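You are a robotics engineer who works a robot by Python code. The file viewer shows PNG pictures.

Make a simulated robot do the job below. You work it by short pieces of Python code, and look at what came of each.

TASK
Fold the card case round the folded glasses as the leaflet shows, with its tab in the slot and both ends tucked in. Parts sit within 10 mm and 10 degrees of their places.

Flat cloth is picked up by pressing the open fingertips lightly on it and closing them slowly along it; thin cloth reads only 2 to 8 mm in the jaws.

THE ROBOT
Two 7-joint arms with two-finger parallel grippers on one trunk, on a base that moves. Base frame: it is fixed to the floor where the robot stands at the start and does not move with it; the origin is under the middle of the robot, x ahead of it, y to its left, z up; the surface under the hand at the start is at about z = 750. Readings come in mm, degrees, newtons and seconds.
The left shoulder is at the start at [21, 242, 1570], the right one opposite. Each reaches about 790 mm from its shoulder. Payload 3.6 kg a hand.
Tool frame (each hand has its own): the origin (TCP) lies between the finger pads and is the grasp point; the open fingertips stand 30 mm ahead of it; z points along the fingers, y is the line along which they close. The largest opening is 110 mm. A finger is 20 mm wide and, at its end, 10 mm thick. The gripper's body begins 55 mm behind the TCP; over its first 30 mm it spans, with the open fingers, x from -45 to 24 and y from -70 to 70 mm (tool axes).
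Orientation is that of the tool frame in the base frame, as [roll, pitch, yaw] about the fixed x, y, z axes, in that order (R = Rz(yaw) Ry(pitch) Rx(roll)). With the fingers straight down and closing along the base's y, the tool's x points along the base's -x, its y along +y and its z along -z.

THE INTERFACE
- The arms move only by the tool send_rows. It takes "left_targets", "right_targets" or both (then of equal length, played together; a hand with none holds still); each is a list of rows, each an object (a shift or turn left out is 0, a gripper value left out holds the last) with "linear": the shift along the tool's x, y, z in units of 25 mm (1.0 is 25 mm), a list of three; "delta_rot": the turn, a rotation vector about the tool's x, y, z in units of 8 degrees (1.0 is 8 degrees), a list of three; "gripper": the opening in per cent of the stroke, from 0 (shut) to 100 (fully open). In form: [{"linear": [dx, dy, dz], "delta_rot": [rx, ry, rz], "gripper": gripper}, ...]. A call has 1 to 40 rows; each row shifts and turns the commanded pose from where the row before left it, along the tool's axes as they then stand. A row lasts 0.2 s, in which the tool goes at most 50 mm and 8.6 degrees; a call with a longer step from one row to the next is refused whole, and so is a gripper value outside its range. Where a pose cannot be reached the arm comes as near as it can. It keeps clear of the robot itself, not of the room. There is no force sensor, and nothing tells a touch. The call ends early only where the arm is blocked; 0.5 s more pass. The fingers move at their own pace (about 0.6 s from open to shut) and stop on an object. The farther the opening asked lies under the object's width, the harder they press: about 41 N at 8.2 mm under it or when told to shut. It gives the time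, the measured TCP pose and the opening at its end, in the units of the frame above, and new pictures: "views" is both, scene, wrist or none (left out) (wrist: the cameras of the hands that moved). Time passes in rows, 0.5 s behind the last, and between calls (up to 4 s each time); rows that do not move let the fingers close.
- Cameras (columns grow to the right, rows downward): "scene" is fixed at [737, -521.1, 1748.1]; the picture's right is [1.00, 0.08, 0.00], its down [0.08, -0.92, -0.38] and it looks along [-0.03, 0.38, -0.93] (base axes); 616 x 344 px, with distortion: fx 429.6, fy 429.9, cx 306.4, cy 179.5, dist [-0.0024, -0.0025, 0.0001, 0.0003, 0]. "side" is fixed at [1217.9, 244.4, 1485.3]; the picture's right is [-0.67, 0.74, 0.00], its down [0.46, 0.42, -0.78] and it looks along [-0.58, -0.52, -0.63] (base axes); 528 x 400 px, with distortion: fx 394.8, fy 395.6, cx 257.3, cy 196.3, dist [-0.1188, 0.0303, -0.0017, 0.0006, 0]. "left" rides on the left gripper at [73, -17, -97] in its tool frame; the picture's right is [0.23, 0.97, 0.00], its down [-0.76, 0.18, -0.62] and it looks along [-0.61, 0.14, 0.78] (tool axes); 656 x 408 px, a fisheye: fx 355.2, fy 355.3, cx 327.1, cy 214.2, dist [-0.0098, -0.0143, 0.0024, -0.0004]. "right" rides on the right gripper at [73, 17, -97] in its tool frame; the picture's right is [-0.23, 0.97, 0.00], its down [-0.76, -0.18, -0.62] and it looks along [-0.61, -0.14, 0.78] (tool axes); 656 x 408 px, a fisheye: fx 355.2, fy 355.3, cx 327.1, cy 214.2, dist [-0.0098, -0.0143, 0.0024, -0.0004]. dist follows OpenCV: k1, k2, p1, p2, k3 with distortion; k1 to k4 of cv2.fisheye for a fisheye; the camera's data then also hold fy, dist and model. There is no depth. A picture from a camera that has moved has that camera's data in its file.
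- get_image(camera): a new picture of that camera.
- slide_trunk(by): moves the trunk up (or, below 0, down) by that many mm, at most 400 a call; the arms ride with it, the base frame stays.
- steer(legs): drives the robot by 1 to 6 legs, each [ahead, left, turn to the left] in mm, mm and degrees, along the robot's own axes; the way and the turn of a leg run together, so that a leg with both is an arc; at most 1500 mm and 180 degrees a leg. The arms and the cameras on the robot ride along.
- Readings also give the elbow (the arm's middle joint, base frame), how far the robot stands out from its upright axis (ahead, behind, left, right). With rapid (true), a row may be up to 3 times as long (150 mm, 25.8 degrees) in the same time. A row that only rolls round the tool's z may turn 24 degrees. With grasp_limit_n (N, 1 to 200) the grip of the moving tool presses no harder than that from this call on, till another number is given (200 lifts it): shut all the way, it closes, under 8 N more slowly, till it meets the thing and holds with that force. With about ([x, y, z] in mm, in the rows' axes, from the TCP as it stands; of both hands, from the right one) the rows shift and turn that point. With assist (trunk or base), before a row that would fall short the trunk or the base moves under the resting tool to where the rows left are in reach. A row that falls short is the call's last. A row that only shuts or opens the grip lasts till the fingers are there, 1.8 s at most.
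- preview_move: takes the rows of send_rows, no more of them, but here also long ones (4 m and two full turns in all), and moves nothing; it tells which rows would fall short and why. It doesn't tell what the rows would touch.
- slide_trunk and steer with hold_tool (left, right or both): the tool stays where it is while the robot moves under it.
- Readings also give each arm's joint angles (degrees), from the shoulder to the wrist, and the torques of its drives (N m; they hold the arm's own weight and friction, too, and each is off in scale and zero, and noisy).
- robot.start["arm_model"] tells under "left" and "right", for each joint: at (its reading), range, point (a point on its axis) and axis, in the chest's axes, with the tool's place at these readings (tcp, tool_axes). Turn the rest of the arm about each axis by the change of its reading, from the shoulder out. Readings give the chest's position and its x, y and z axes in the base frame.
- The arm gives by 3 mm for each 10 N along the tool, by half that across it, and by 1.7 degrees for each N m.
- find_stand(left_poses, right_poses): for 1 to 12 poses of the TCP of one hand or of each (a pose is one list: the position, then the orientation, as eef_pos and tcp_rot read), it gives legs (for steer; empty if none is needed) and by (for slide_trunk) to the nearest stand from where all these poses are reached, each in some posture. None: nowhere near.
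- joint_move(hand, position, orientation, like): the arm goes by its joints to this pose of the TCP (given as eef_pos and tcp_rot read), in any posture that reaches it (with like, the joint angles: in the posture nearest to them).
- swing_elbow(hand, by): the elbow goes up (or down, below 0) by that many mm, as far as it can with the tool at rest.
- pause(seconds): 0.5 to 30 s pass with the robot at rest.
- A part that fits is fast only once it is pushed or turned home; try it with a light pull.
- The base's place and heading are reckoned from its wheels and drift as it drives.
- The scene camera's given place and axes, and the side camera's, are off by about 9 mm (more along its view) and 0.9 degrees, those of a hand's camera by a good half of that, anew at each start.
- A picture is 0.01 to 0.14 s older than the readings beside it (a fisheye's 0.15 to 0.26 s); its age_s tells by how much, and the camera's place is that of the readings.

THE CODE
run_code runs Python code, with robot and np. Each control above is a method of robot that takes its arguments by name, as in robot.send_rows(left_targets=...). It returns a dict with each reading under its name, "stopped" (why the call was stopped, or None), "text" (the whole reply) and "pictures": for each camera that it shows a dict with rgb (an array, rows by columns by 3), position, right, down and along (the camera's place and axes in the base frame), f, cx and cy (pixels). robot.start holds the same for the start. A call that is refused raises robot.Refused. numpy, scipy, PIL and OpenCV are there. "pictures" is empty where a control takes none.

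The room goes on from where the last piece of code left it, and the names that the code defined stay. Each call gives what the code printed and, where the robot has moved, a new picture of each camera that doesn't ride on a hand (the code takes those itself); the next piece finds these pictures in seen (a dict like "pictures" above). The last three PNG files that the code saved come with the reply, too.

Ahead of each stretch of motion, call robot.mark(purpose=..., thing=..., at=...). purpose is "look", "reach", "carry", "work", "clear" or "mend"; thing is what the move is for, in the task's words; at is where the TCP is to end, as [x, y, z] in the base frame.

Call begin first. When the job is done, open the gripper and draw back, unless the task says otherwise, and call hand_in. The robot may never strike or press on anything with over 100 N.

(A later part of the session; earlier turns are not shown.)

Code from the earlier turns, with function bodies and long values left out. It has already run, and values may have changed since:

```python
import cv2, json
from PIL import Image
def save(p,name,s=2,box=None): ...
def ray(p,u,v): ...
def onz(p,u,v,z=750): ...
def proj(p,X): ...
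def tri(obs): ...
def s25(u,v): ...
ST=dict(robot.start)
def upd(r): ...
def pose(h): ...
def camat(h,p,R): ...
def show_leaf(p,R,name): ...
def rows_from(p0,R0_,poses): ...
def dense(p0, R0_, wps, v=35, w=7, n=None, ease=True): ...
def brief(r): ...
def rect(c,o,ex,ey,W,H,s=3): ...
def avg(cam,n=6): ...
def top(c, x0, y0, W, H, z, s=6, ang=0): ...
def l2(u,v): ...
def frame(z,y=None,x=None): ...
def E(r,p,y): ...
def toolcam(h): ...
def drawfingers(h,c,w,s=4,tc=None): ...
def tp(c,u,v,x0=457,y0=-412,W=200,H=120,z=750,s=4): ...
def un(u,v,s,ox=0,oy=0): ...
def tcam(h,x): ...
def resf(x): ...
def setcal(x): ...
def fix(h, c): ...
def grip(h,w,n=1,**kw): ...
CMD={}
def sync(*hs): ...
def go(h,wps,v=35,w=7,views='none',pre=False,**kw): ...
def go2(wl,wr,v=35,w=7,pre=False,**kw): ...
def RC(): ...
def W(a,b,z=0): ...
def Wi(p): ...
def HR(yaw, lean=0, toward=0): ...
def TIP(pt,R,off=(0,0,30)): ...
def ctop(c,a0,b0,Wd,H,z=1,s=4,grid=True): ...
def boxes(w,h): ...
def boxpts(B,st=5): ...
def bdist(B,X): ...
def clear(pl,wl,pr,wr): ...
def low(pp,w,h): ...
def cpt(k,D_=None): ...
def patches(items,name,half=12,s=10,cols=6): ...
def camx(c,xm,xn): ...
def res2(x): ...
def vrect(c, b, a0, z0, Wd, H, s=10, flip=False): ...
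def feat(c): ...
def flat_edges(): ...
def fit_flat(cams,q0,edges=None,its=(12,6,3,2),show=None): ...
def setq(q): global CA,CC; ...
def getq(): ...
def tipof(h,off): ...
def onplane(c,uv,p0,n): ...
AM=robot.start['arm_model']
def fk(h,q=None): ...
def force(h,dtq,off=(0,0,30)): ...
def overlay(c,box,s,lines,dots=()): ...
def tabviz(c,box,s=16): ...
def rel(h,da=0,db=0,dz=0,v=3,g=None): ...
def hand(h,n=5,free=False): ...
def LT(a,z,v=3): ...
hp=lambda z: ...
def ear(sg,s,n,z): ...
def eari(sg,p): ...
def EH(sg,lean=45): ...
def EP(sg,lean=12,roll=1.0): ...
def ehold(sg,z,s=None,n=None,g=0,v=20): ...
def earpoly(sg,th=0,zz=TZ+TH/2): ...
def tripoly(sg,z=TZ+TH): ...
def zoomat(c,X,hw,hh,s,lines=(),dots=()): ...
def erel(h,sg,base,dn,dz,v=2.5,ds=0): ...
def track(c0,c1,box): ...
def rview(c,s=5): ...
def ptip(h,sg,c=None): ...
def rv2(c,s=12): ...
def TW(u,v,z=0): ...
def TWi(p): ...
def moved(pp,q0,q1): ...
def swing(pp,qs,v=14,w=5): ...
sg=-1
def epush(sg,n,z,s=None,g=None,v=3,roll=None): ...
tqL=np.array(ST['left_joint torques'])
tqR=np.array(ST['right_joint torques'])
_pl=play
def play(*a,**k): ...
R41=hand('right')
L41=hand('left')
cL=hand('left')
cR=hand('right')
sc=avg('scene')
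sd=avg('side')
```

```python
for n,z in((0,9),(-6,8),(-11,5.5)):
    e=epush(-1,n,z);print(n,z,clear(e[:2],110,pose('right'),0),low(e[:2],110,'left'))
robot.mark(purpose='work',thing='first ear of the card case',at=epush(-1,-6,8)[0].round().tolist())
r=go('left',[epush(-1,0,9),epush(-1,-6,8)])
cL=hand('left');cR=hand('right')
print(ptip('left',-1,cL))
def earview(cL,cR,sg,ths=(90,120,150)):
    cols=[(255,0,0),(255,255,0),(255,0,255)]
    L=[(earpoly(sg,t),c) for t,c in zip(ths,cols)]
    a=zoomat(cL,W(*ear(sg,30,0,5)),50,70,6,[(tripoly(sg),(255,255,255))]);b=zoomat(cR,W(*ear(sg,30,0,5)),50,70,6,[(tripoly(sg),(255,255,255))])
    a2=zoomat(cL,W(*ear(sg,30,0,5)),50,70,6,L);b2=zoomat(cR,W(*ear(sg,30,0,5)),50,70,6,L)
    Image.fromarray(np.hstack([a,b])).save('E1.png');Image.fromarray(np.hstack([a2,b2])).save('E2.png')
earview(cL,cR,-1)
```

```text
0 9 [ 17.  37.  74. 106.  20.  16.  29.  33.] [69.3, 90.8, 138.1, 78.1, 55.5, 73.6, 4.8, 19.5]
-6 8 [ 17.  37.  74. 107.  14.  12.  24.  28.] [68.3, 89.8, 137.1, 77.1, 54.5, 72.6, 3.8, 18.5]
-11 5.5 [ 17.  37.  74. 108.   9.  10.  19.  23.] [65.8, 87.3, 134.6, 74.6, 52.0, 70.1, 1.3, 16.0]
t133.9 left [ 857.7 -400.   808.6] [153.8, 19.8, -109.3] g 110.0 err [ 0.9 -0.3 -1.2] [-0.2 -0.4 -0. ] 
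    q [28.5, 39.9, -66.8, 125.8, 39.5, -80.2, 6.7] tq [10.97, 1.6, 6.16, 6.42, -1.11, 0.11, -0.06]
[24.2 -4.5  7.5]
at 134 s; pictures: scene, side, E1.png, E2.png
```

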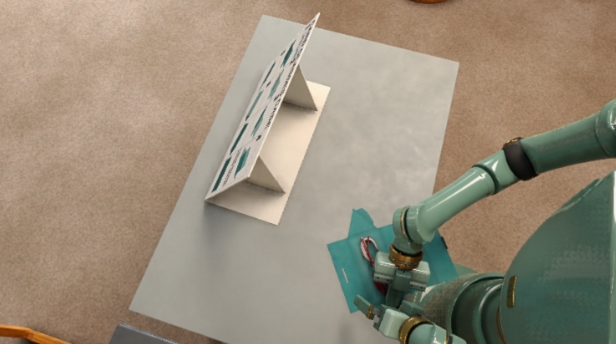

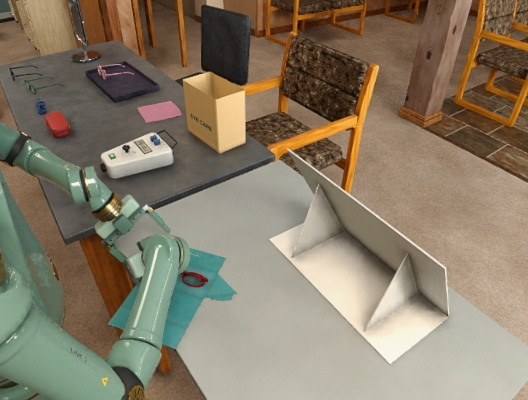

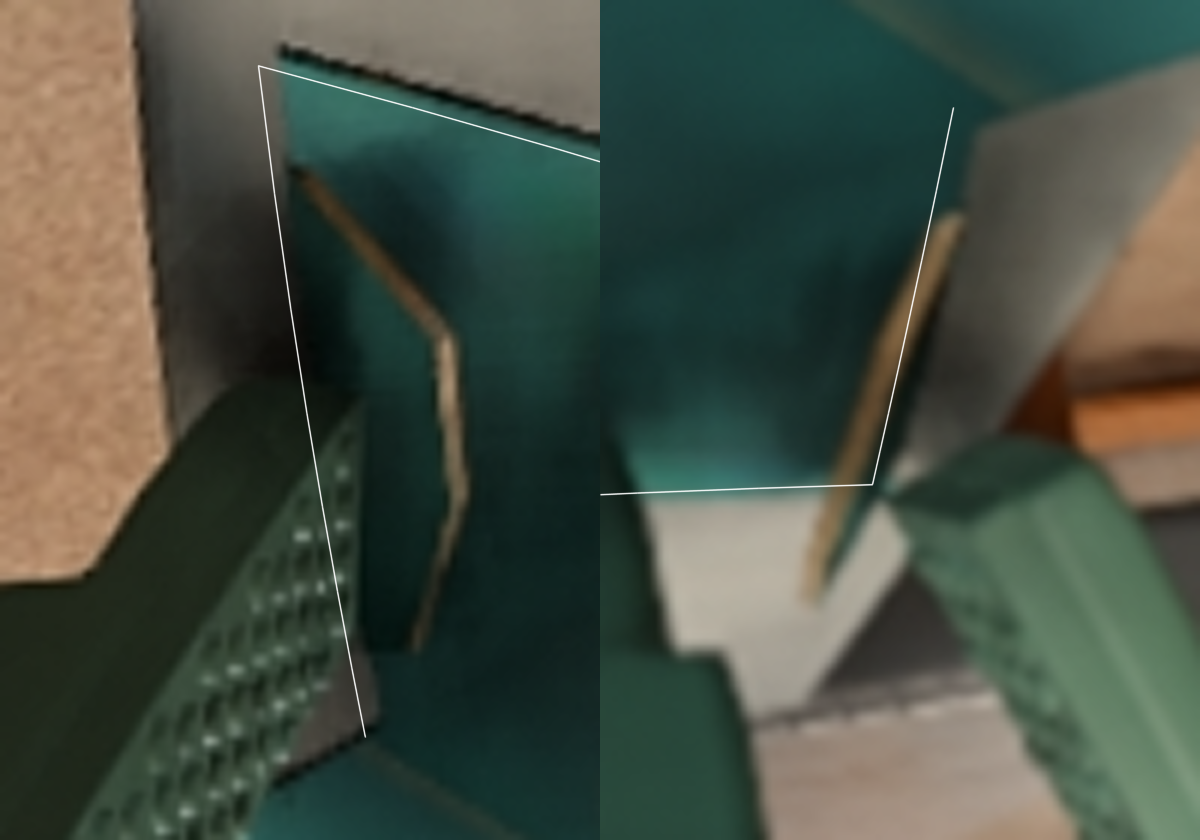

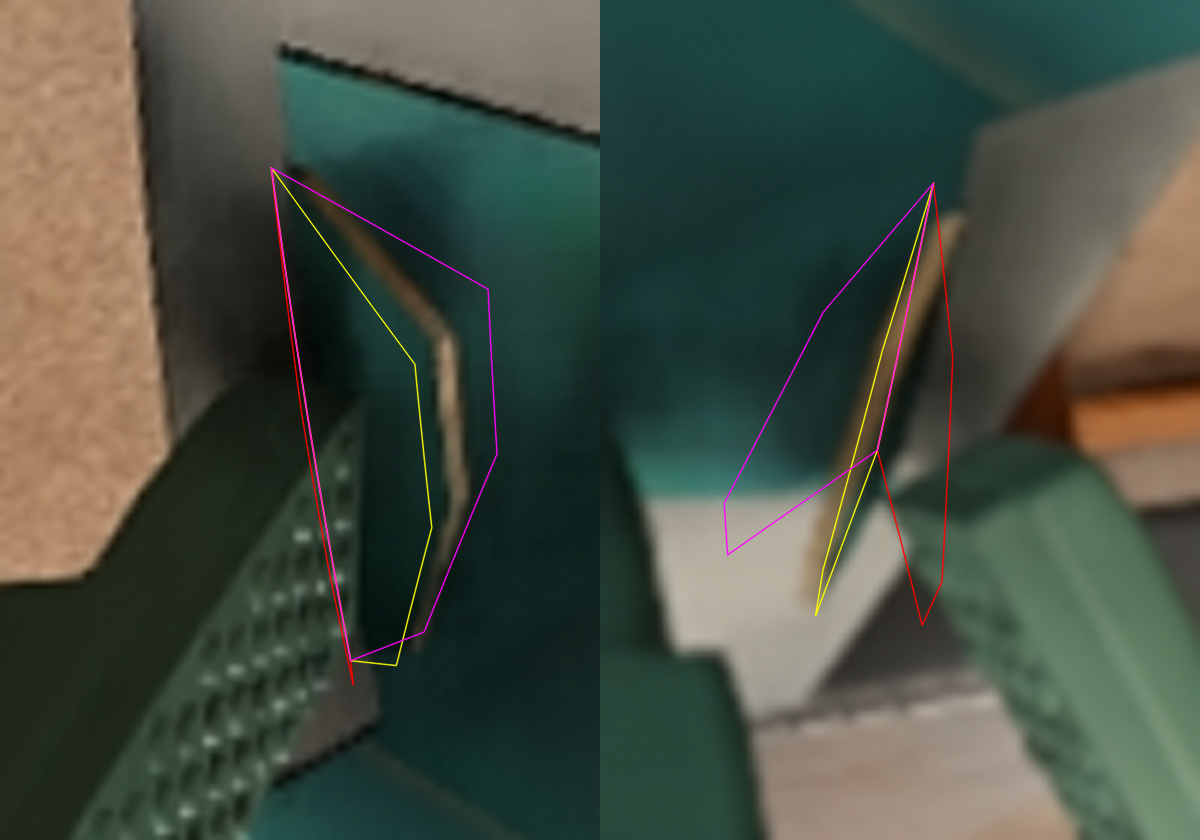

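```python
r=go('left',[epush(-1,-10.5,5.7,v=2.5)])
cL=hand('left');cR=hand('right')
print(ptip('left',-1,cL))
earview(cL,cR,-1,(135,150,165))
```

```text
t134.9 left [ 854.4 -400.2  806.1] [153.8, 19.8, -109.3] g 110.0 err [ 2.  -1.3 -1.4] [-0.2 -0.4 -0. ] 
    q [28.7, 39.9, -66.7, 125.1, 39.6, -79.3, 6.1] tq [10.94, 2.59, 6.0, 5.34, -0.9, -0.04, -0.18]
[23.1 -8.4  5.5]
at 135 s; pictures: scene, side, E1.png, E2.png
```

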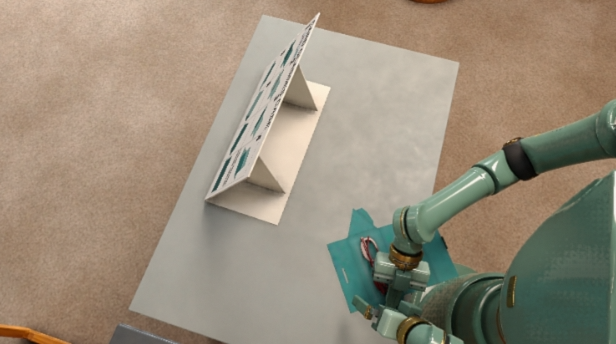

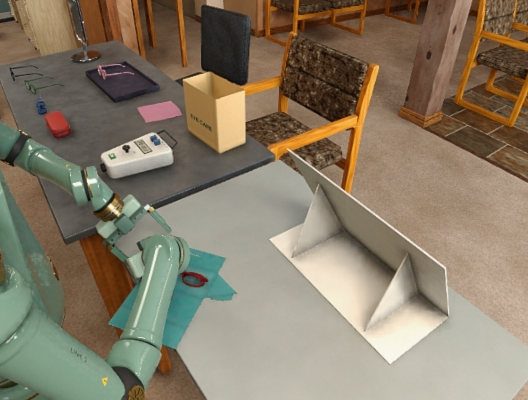

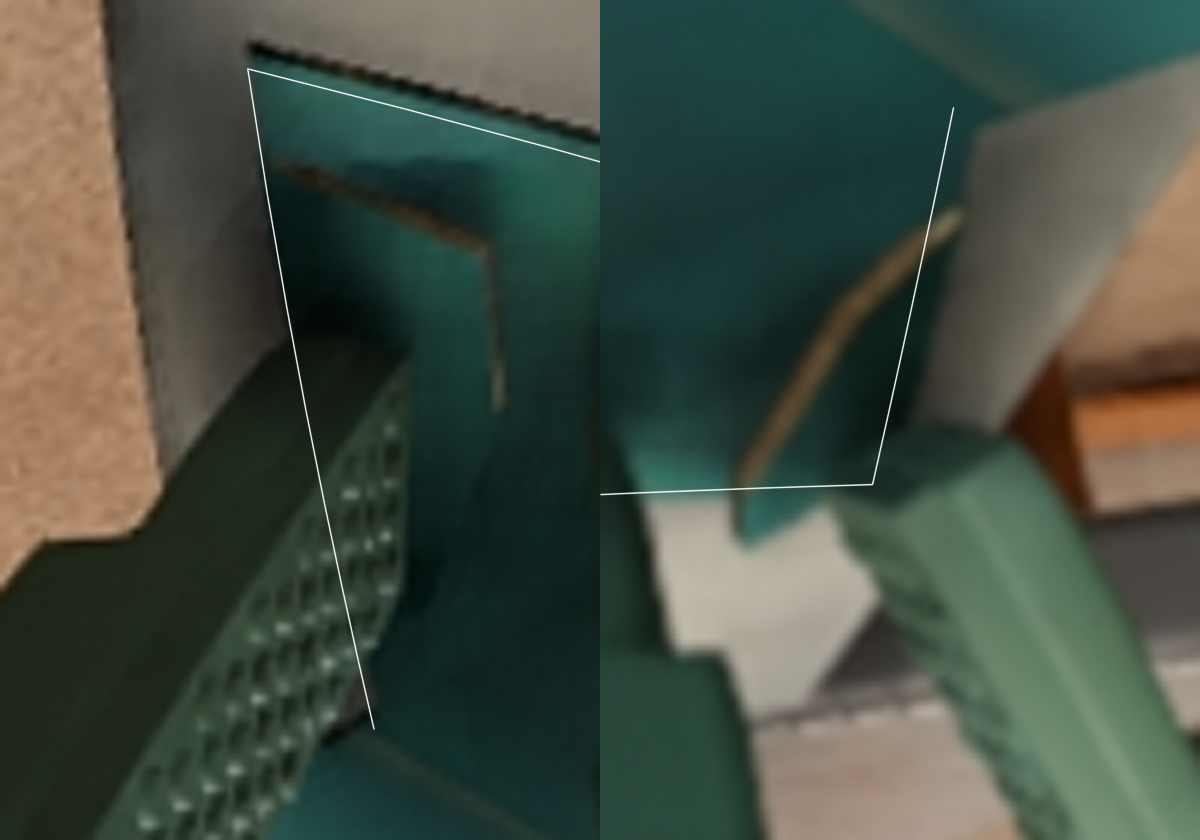

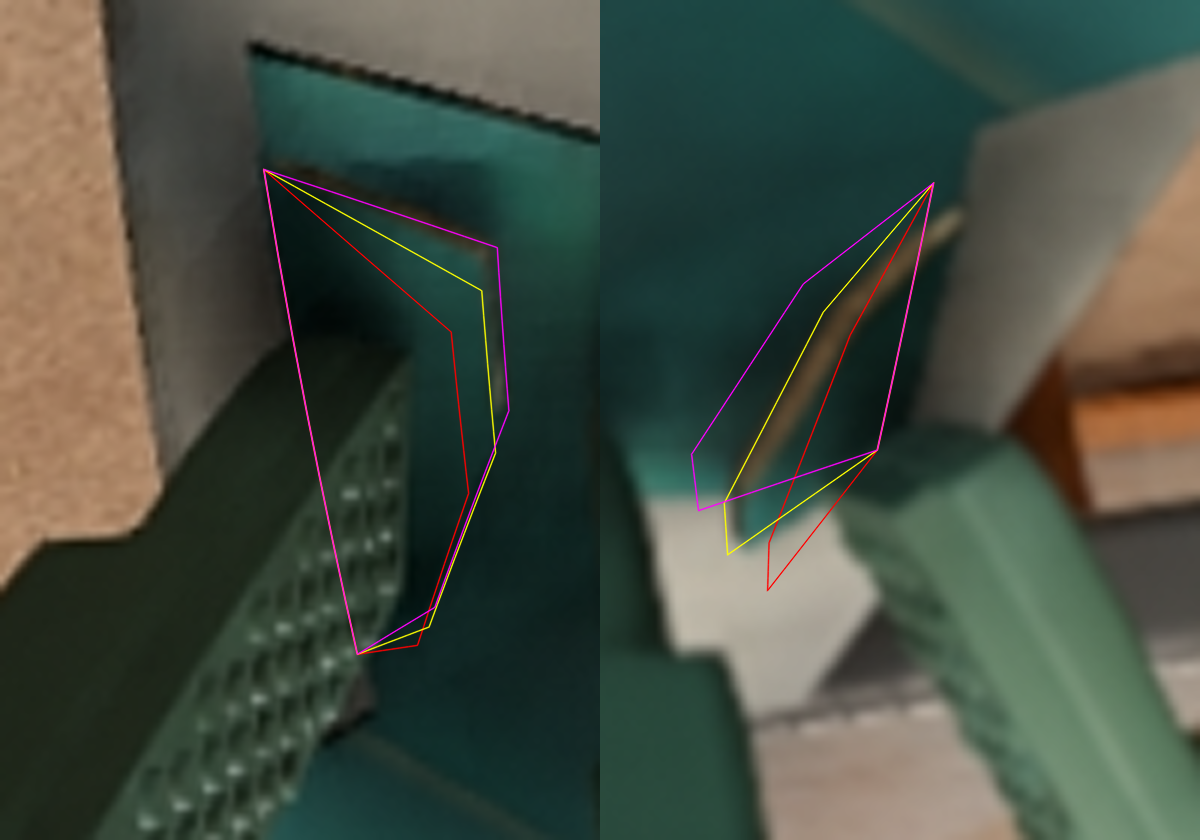

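```python
robot.mark(purpose='clear',thing='first ear of the card case',at=epush(-1,6,19)[0].round().tolist())
r=go('left',[epush(-1,-3,11,v=7),epush(-1,6,19,v=9)])
cL=hand('left',free=True);cR=hand('right')
print(ptip('left',-1,cL))
earview(cL,cR,-1,(75,90,105))
print(AM['left']['range'],AM['right']['range'],ST['right_joint angles'])
```

```text
t136.4 left [ 869.1 -401.2  819.8] [153.4, 19.5, -109.4] g 110.0 err [ 0.5  0.5 -1. ] [-0.4  0.  -0. ] 
    q [27.6, 40.3, -66.7, 129.1, 39.4, -83.3, 8.7] tq [9.07, 1.48, 5.01, 7.27, -0.41, 0.15, 0.0]
[24.2  5.9 18.9]
[[-66.0, 170.0], [-23.0, 147.0], [-147.0, 147.0], [2.0, 144.0], [-164.0, 164.0], [-164.0, 164.0], [-172.0, 172.0]] [[-66.0, 170.0], [-23.0, 147.0], [-147.0, 147.0], [2.0, 144.0], [-164.0, 164.0], [-164.0, 164.0], [-172.0, 172.0]] [20.7, 13.8, -48.8, 97.3, 74.8, -74.1, -31.3]
at 136 s; pictures: scene, side, E1.png, E2.png
```

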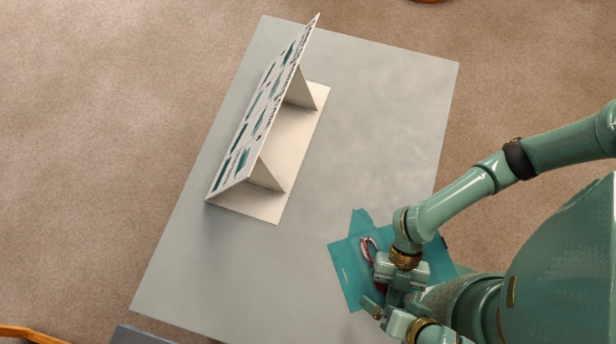

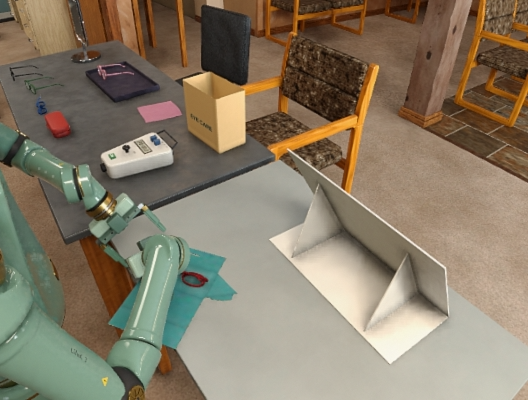

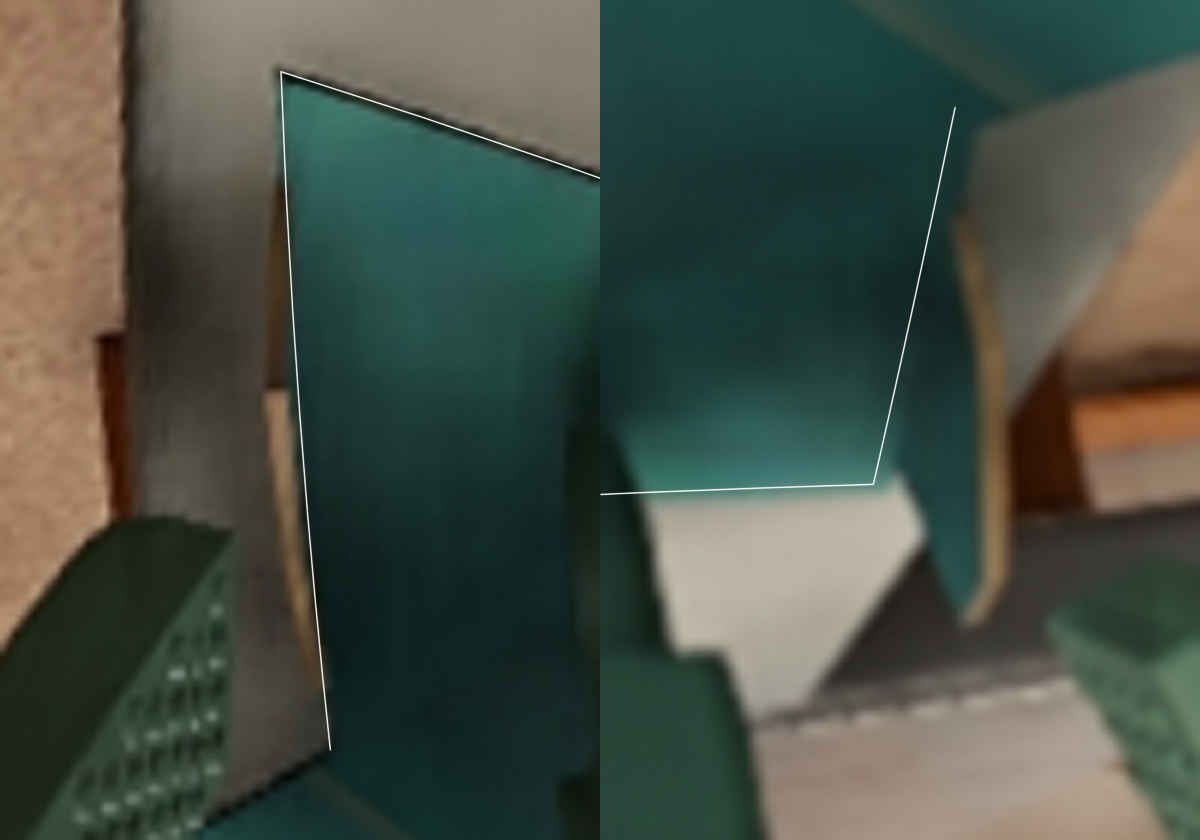

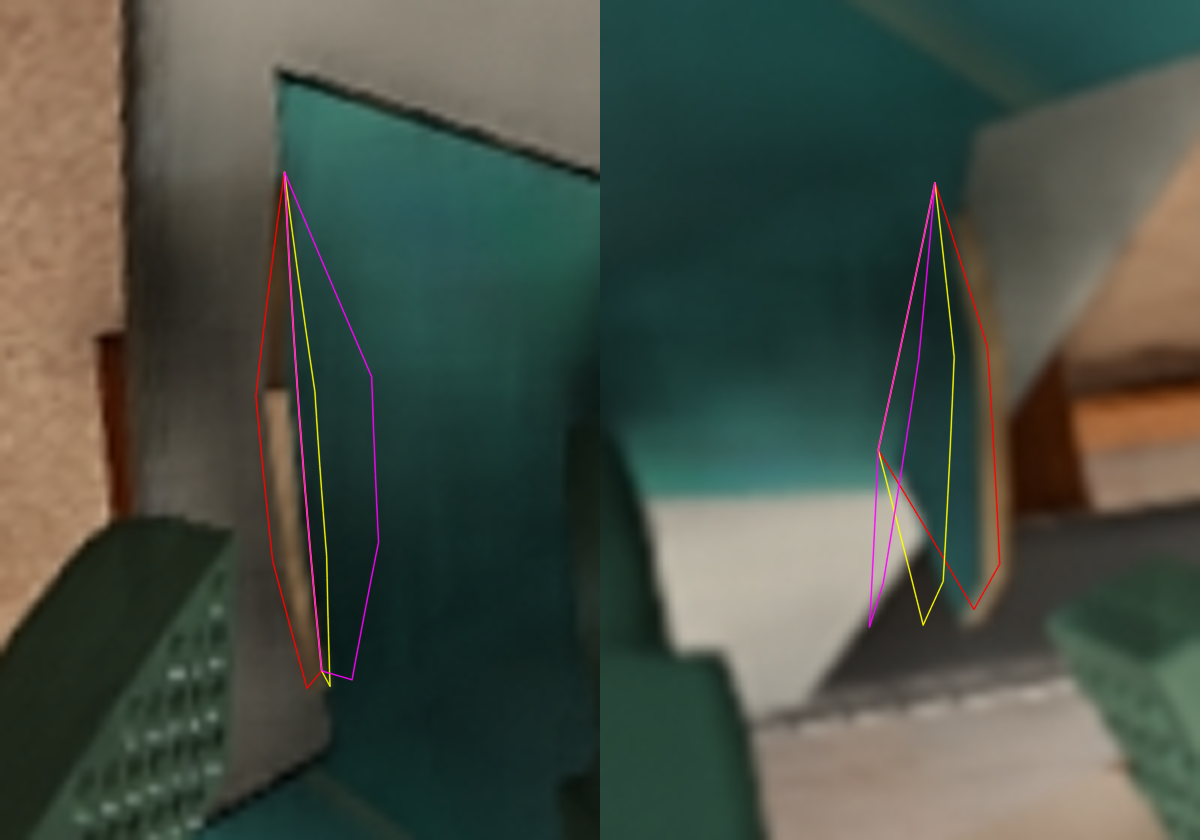

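```python
for ro in(25,15,10,6):
  for n,z in((4,12),(-5,9),(-11,3)):
    e=epush(-1,n,z,roll=ro);print(ro,n,z,clear(e[:2],110,pose('right'),0),low(e[:2],110,'left'))
print(eari(-1,tipof('right',(10,10,30))),eari(-1,tipof('right',(10,-10,30))))
```

```text
25 4 12 [ 18.  37.  74. 105.  23.  19.  33.  37.] [72.3, 93.8, 141.1, 81.1, 58.5, 76.6, 7.8, 22.5]
25 -5 9 [ 17.  37.  74. 106.  15.  12.  25.  28.] [69.3, 90.8, 138.1, 78.1, 55.5, 73.6, 4.8, 19.5]
25 -11 3 [ 17.  37.  74. 109.  10.  11.  19.  24.] [63.3, 84.8, 132.1, 72.1, 49.5, 67.6, -1.2, 13.5]
15 4 12 [ 18.  37.  75. 105.  23.  18.  33.  36.] [79.2, 102.1, 147.1, 83.1, 40.5, 59.8, 9.4, 26.7]
15 -5 9 [ 17.  37.  76. 106.  15.  11.  25.  27.] [76.2, 99.1, 144.1, 80.1, 37.5, 56.8, 6.4, 23.7]
15 -11 3 [ 17.  37.  79. 108.   9.   8.  19.  23.] [70.2, 93.1, 138.1, 74.1, 31.5, 50.8, 0.4, 17.7]
10 4 12 [ 19.  37.  77. 105.  23.  17.  33.  35.] [81.8, 105.2, 148.5, 83.3, 31.1, 50.8, 10.3, 28.6]
10 -5 9 [ 18.  37.  79. 106.  15.  10.  25.  27.] [78.8, 102.2, 145.5, 80.3, 28.1, 47.8, 7.3, 25.6]
10 -11 3 [ 17.  37.  81. 108.   9.   6.  19.  22.] [72.8, 96.2, 139.5, 74.3, 22.1, 41.8, 1.3, 19.6]
6 4 12 [ 19.  37.  80. 105.  23.  17.  33.  34.] [83.6, 107.2, 149.0, 83.1, 23.5, 43.4, 11.0, 30.0]
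6 -5 9 [ 18.  37.  81. 106.  15.   9.  25.  26.] [80.6, 104.2, 146.0, 80.1, 20.5, 40.4, 8.0, 27.0]
6 -11 3 [ 17.  39.  83. 108.   9.   4.  19.  21.] [74.6, 98.2, 140.0, 74.1, 14.5, 34.4, 2.0, 21.0]
[ 35.3 -19.4   2. ] [ 35.3 -39.4   2.1]
at 136 s; pictures: none, as the robot has not moved
```

```python
robot.mark(purpose='work',thing='first ear of the card case',at=epush(-1,-10.5,2.8,roll=7)[0].round().tolist())
r=go('left',[epush(-1,5.5,11.5,roll=14,v=6),epush(-1,-2,10.5,roll=7,v=5),epush(-1,-7.5,7.5,roll=7,v=4),epush(-1,-10.8,2.8,roll=7,v=3)],w=5)
cL=hand('left');cR=hand('right')
print(ptip('left',-1,cL))
earview(cL,cR,-1,(150,165,178))
```

```text
t138.8 left [ 838.4 -396.5  791.3] [172.5, 22.0, -102.5] g 110.0 err [ 0.4 -0.   0.5] [ 0.2 -0.1  0. ] 
    q [36.3, 37.6, -64.8, 114.0, 66.8, -81.1, 0.2] tq [12.36, 1.59, 6.0, 4.51, -0.27, -0.02, -0.16]
[ 23.5 -10.3   3.4]
at 139 s; pictures: scene, side, E1.png, E2.png
```

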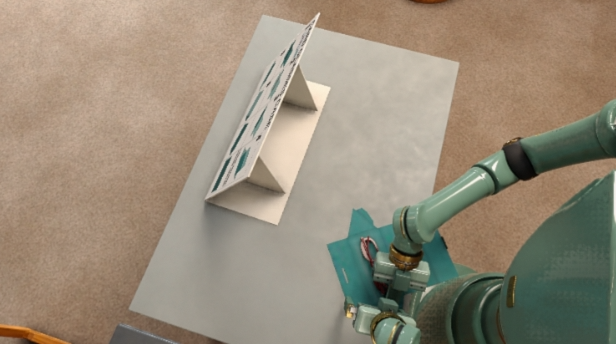

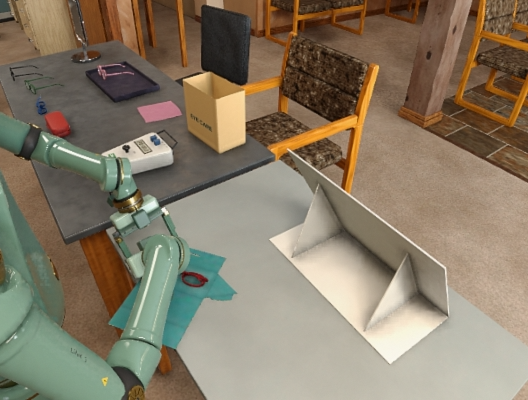

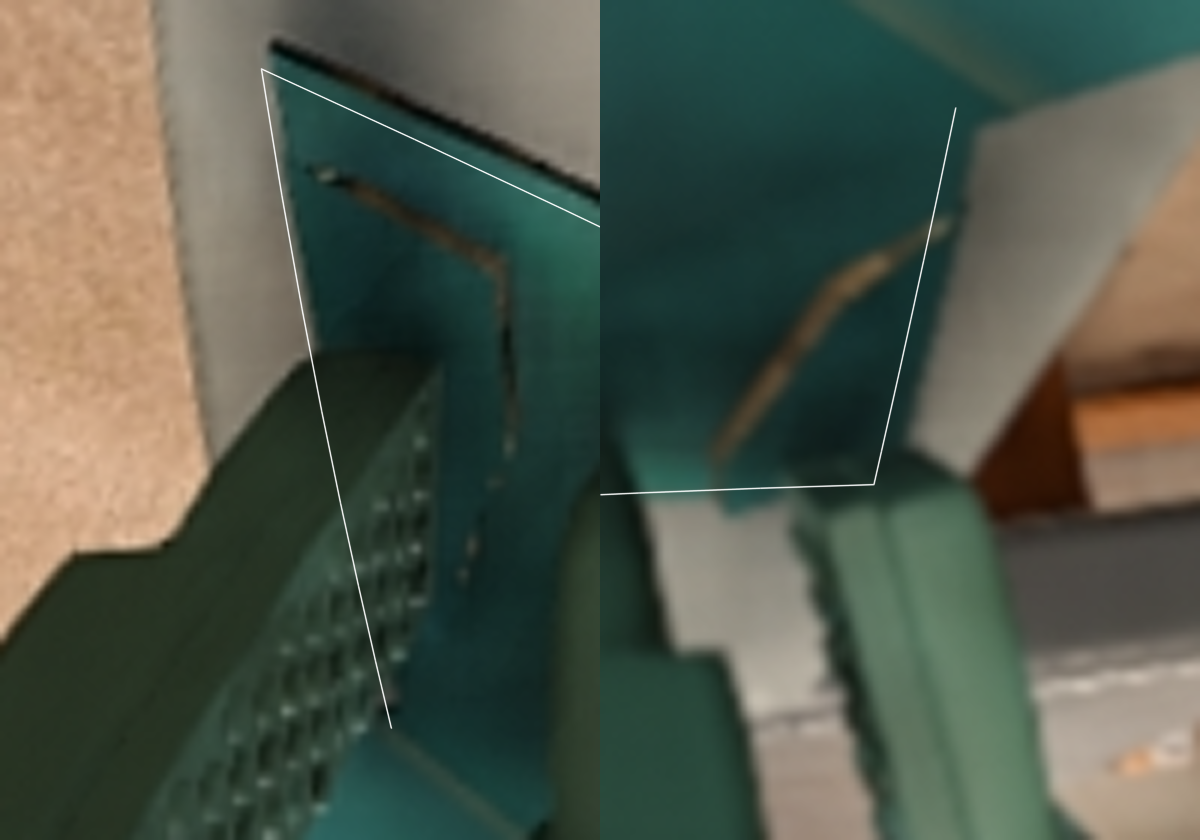

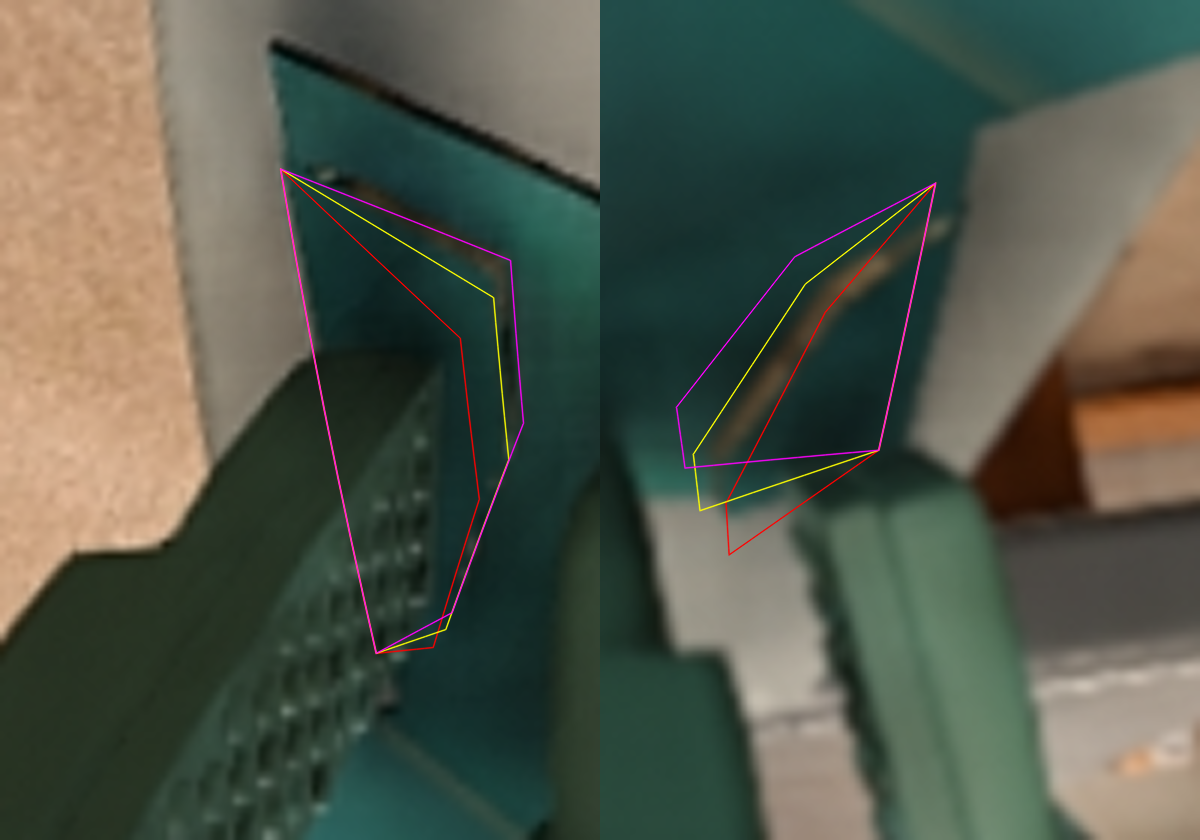

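```python
robot.mark(purpose='clear',thing='first ear of the card case',at=epush(-1,8,21,roll=1)[0].round().tolist())
r=go('left',[epush(-1,-5,11,roll=6,v=7),epush(-1,8,21,roll=1,v=10)])
cL=hand('left',free=True);cR=hand('right')
print(ptip('left',-1,cL))
earview(cL,cR,-1,(80,90,100))
```

```text
t140.1 left [ 854.  -400.2  803. ] [178.7, 22.0, -100.0] g 110.0 err [ 1.1 -1.2 -0.5] [0.  0.2 0.2] 
    q [38.3, 38.2, -65.2, 115.7, 75.1, -85.5, 3.8] tq [13.12, 1.17, 6.77, 5.52, 0.29, 0.44, -0.09]
[23.5  8.4 21.1]
at 140 s; pictures: scene, side, E1.png, E2.png
```

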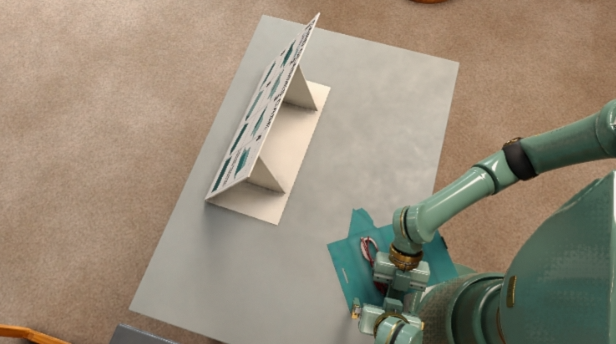

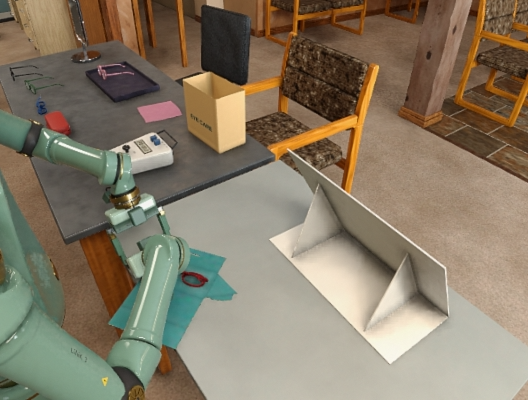

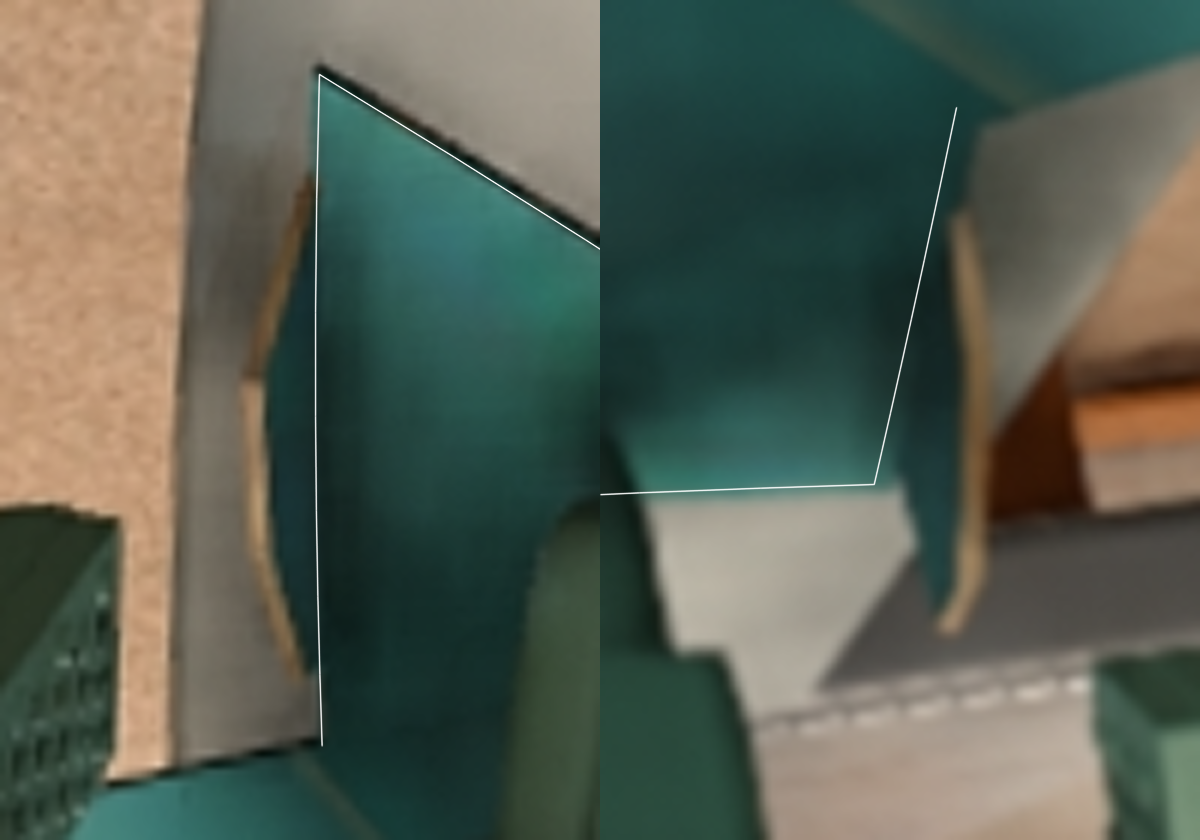

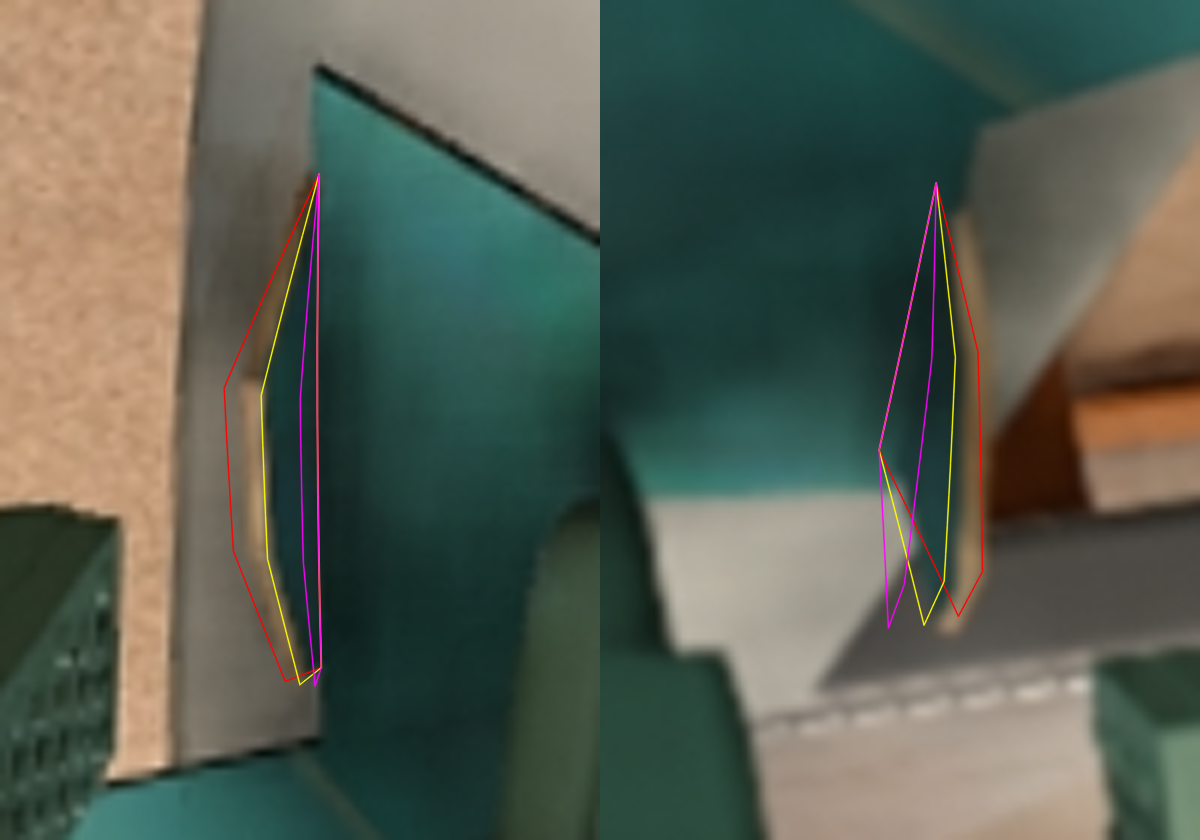

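```python
q1=getq();p2=TW(-77,-95);q2=np.array([p2[0],p2[1],-48.7])
setq(q2);park=epush(1,30,70,g=110,v=40);setq(q1)
Rp=HR(-120)
def epinch(sg,z,g=None,v=8,s=25,n=0.3): R=HR(sg*120);return (TIP(ear(sg,s,n,z),R),R,g,v)
wr=[rel('right',0,0,22,v=8),rel('right',10,25,62,v=25),park]
r=go('right',wr,pre=True)
pm=TW(-100,-85);qm=np.array([pm[0],pm[1],-14.])
sw=swing(epinch(-1,4.5)[:2],[q1,qm,q2])
r=go('left',[epinch(-1,24,26,20),epinch(-1,4.5)]+sw,pre=True)
print(clear(sw[-1][:2],0,park[:2],110),TWi(park[0]),TWi(sw[-1][0]))
for k in range(0,len(sw),2):print(TWi(sw[k][0]).round())
```

```text
PRE: every row is in reach
PRE: every row is in reach
[147. 170. 212. 248. 194. 204. 123. 131.] [ -1.9   4.8 121.8] [-137.7 -205.8   34.5]
[ -19. -182.   34.]
[ -52. -200.   34.]
[ -87. -211.   34.]
[-108. -214.   34.]
[-128. -210.   34.]
at 140 s; pictures: scene, side
```

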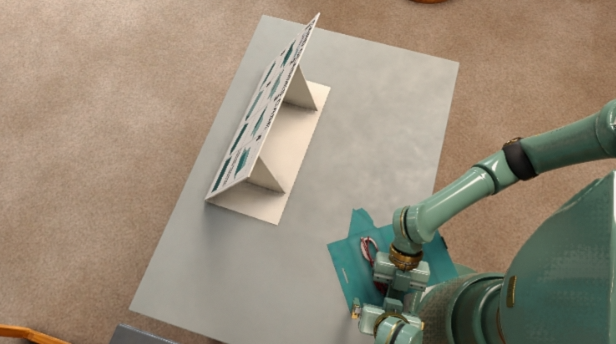

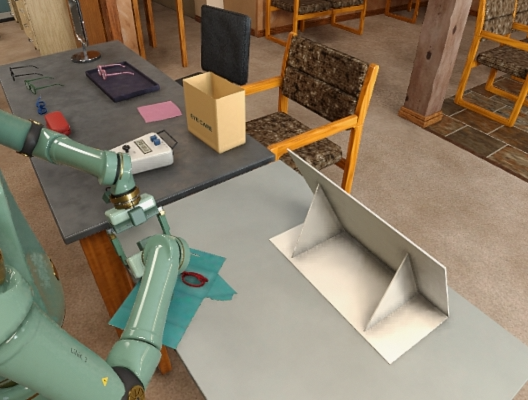

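```python
p,R=CMD['right']
wr=[rel('right',0,0,10,v=6),(p+[0,0,14]+R.apply([0,0,-35]),R,None,20),park]
dr=dense(*CMD['right'],wr)
dl=[(*CMD['left'],None)]*4+dense(*CMD['left'],[epinch(-1,25,26,16)])
n=max(len(dr),len(dl));dl+=[dl[-1]]*(n-len(dl));dr+=[dr[-1]]*(n-len(dr))
for a,b in zip(dl,dr): print(clear(a[:2],110 if a[2] is None else 60,b[:2],0 if b[2] is None else 110).min(),min(low(b[:2],0 if b[2] is None else 110,'right')),low(b[:2],0,'right')[3],min(low(a[:2],110,'left')),Wi(b[0]).round())
```

```text
18.0 -4.3 8.7 20.8 [  1. -89.  24.]
18.0 1.0 14.1 20.8 [  1. -89.  29.]
20.0 11.4 24.5 20.8 [  5. -83.  39.]
26.0 24.8 37.8 20.8 [ 11. -73.  53.]
24.0 33.9 53.2 21.1 [ 22. -60.  65.]
45.0 39.2 70.3 21.9 [ 39. -46.  75.]
58.0 44.7 86.9 23.0 [ 57. -31.  86.]
63.0 50.5 103.0 24.4 [ 74. -17.  96.]
74.0 56.6 118.5 25.0 [ 91.  -2. 107.]
90.0 63.1 133.3 25.0 [108.  12. 118.]
96.0 65.8 139.1 25.0 [115.  18. 122.]
at 140 s; pictures: none, as the robot has not moved
```

```python
robot.mark(purpose='reach',thing='upright ear, as a handle to turn the card',at=epinch(-1,4.5)[0].round().tolist())
dl=[(*CMD['left'],None)]*4+dense(*CMD['left'],[epinch(-1,25,26,16),epinch(-1,23,None,3),epinch(-1,4.5,None,8)])
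r=play(dl,dr)
cL=hand('left',free=True);cR=hand('right',free=True)
save(cR,'R.png',2)
Image.fromarray(zoomat(cL,W(*ear(-1,30,0,5)),90,70,6,[(tripoly(-1),(255,255,255)),(earpoly(-1,90),(255,255,0))])).save('E1.png')
```

```text
t142.7 left [ 899.  -404.6  782.5] [179.8, -0.2, -99.6] g 25.5 err [-0.5 -0.6 -2. ] [-0.2  0.2  0.1] 
    q [44.9, 28.1, -79.8, 115.3, 79.6, -115.0, 33.4] tq [12.11, -0.29, 6.26, 5.67, -0.1, 0.07, -0.07]
t142.7 right [ 946.2 -234.   871.9] [-153.2, 20.1, 80.7] g 109.7 err [0.8 0.2 0.1] [-0.2  0.1 -0.3] 
    q [9.8, 34.6, -48.0, 143.0, 44.5, -102.0, 4.4] tq [4.88, 2.01, 2.21, 4.86, -0.18, 0.15, -0.14]
at 143 s; pictures: scene, side, R.png, E1.png
```

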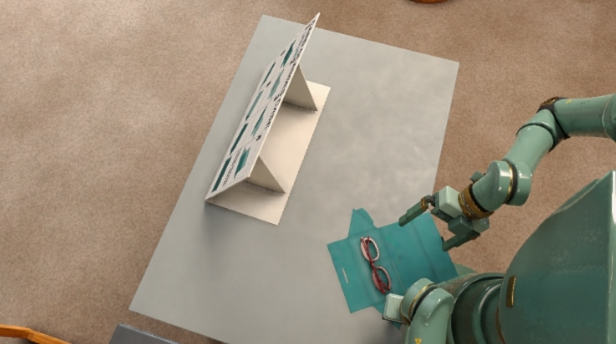

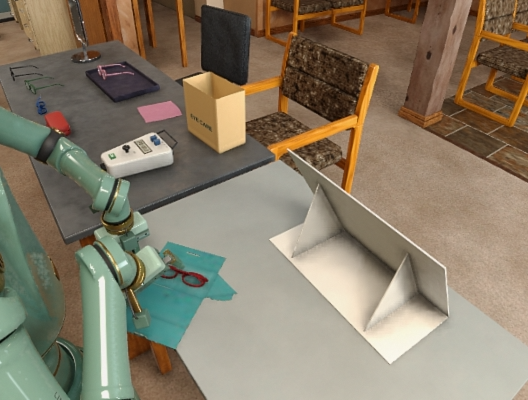

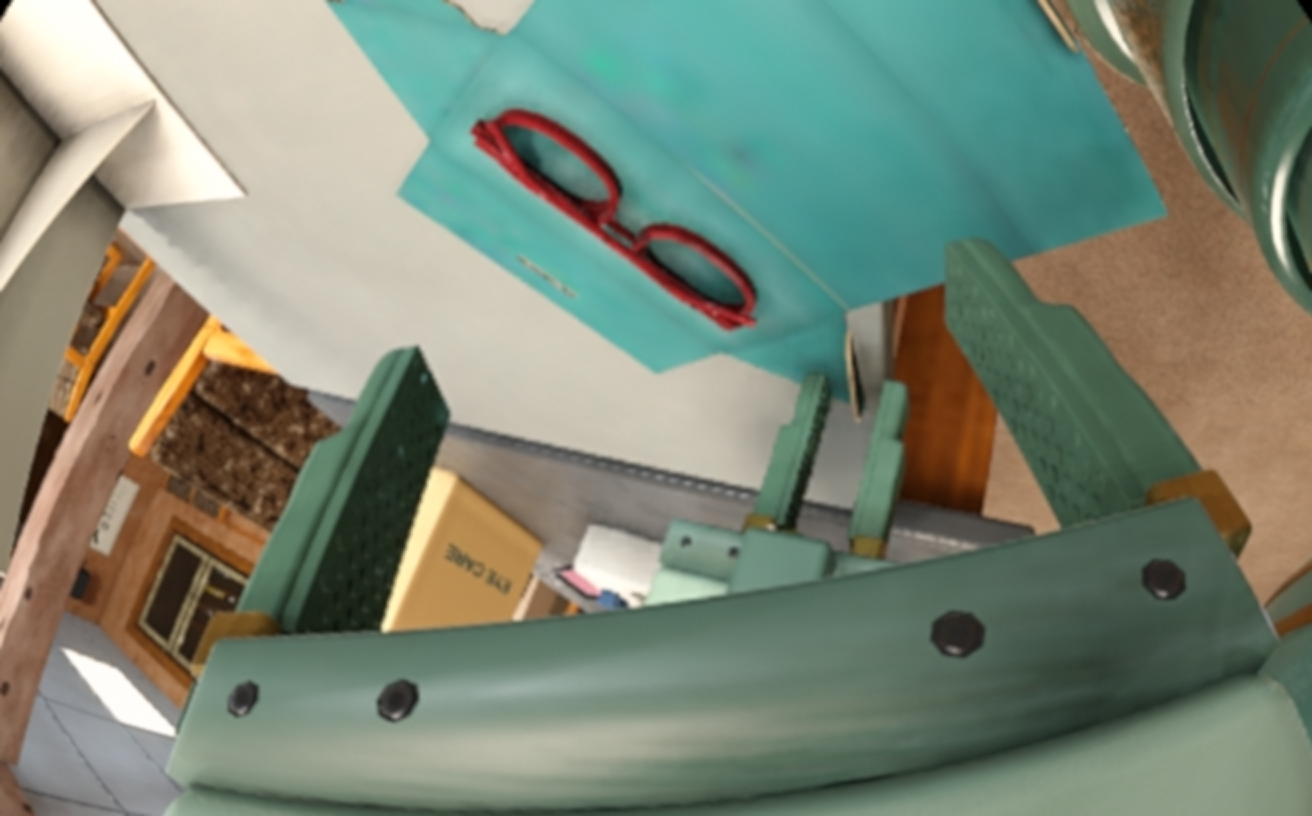

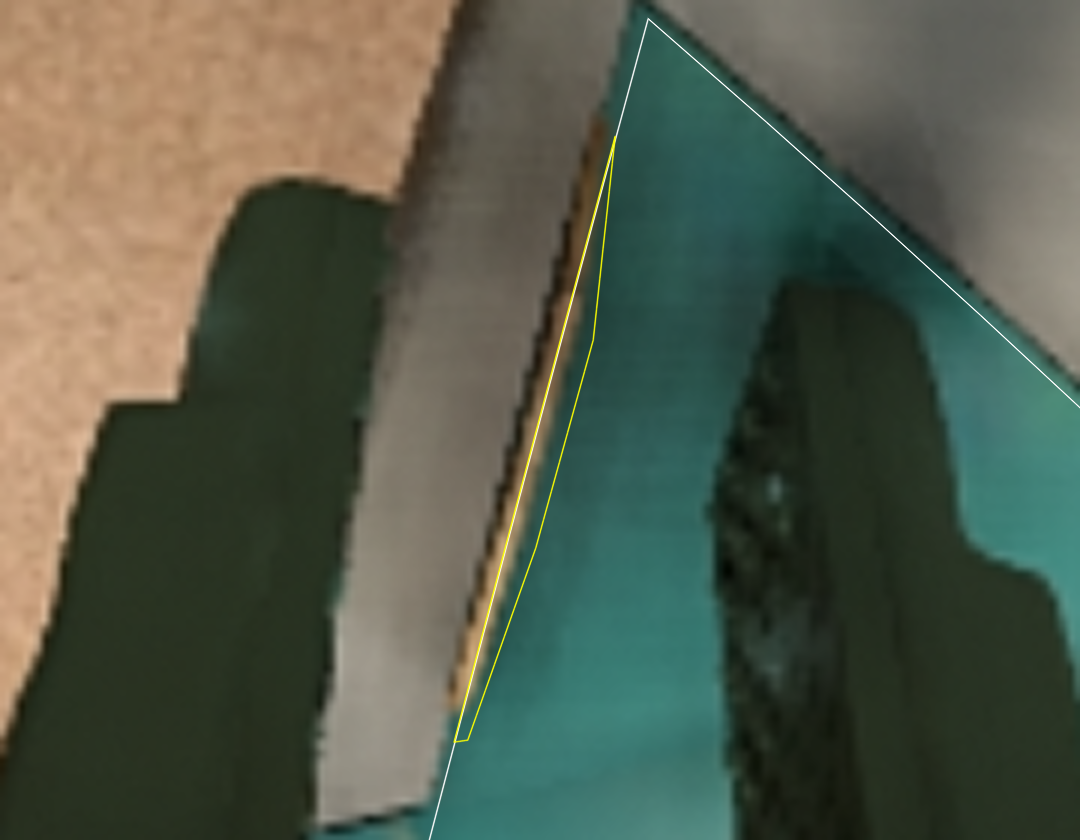

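```python
grip('left',0)
robot.mark(purpose='carry',thing='card with the glasses, turned for the second ear',at=sw[-1][0].round().tolist())
r=go('left',sw,w=4.5)
setq(q2)
cL=hand('left',free=True);cR=hand('right',free=True)
q=fit_flat([cL,cR],q2);print(q-q2)
save(cR,'R.png',2);save(cL,'L.png',2)
```

```text
t 143.2 stopped None
 left [898.6, -404.5, 782.3] [179.8, -0.2, -99.6] g0.4 q[44.9, 28.1, -79.8, 115.2, 79.5, -114.9, 33.3]
 right [946.0, -234.1, 871.6] [-153.3, 19.9, 80.8] g109.7 q[9.8, 34.5, -48.1, 142.9, 44.6, -102.1, 4.4]
t146.9 left [ 762.5 -406.2  782.2] [-179.9, 0.2, -168.7] g 0.4 err [ 0.4 -1.1 -2.3] [-0.1 -0.2 -0. ] 
    q [55.5, 26.7, -75.0, 92.1, 85.4, -103.4, -60.7] tq [17.62, -0.03, 7.73, 4.52, -0.07, 0.03, -0.07]
fit [847.96, -312.75, -48.48] n 217 rms px 0.78
[-0.1 -0.2  0.2]
at 147 s; pictures: scene, side, R.png, L.png
```

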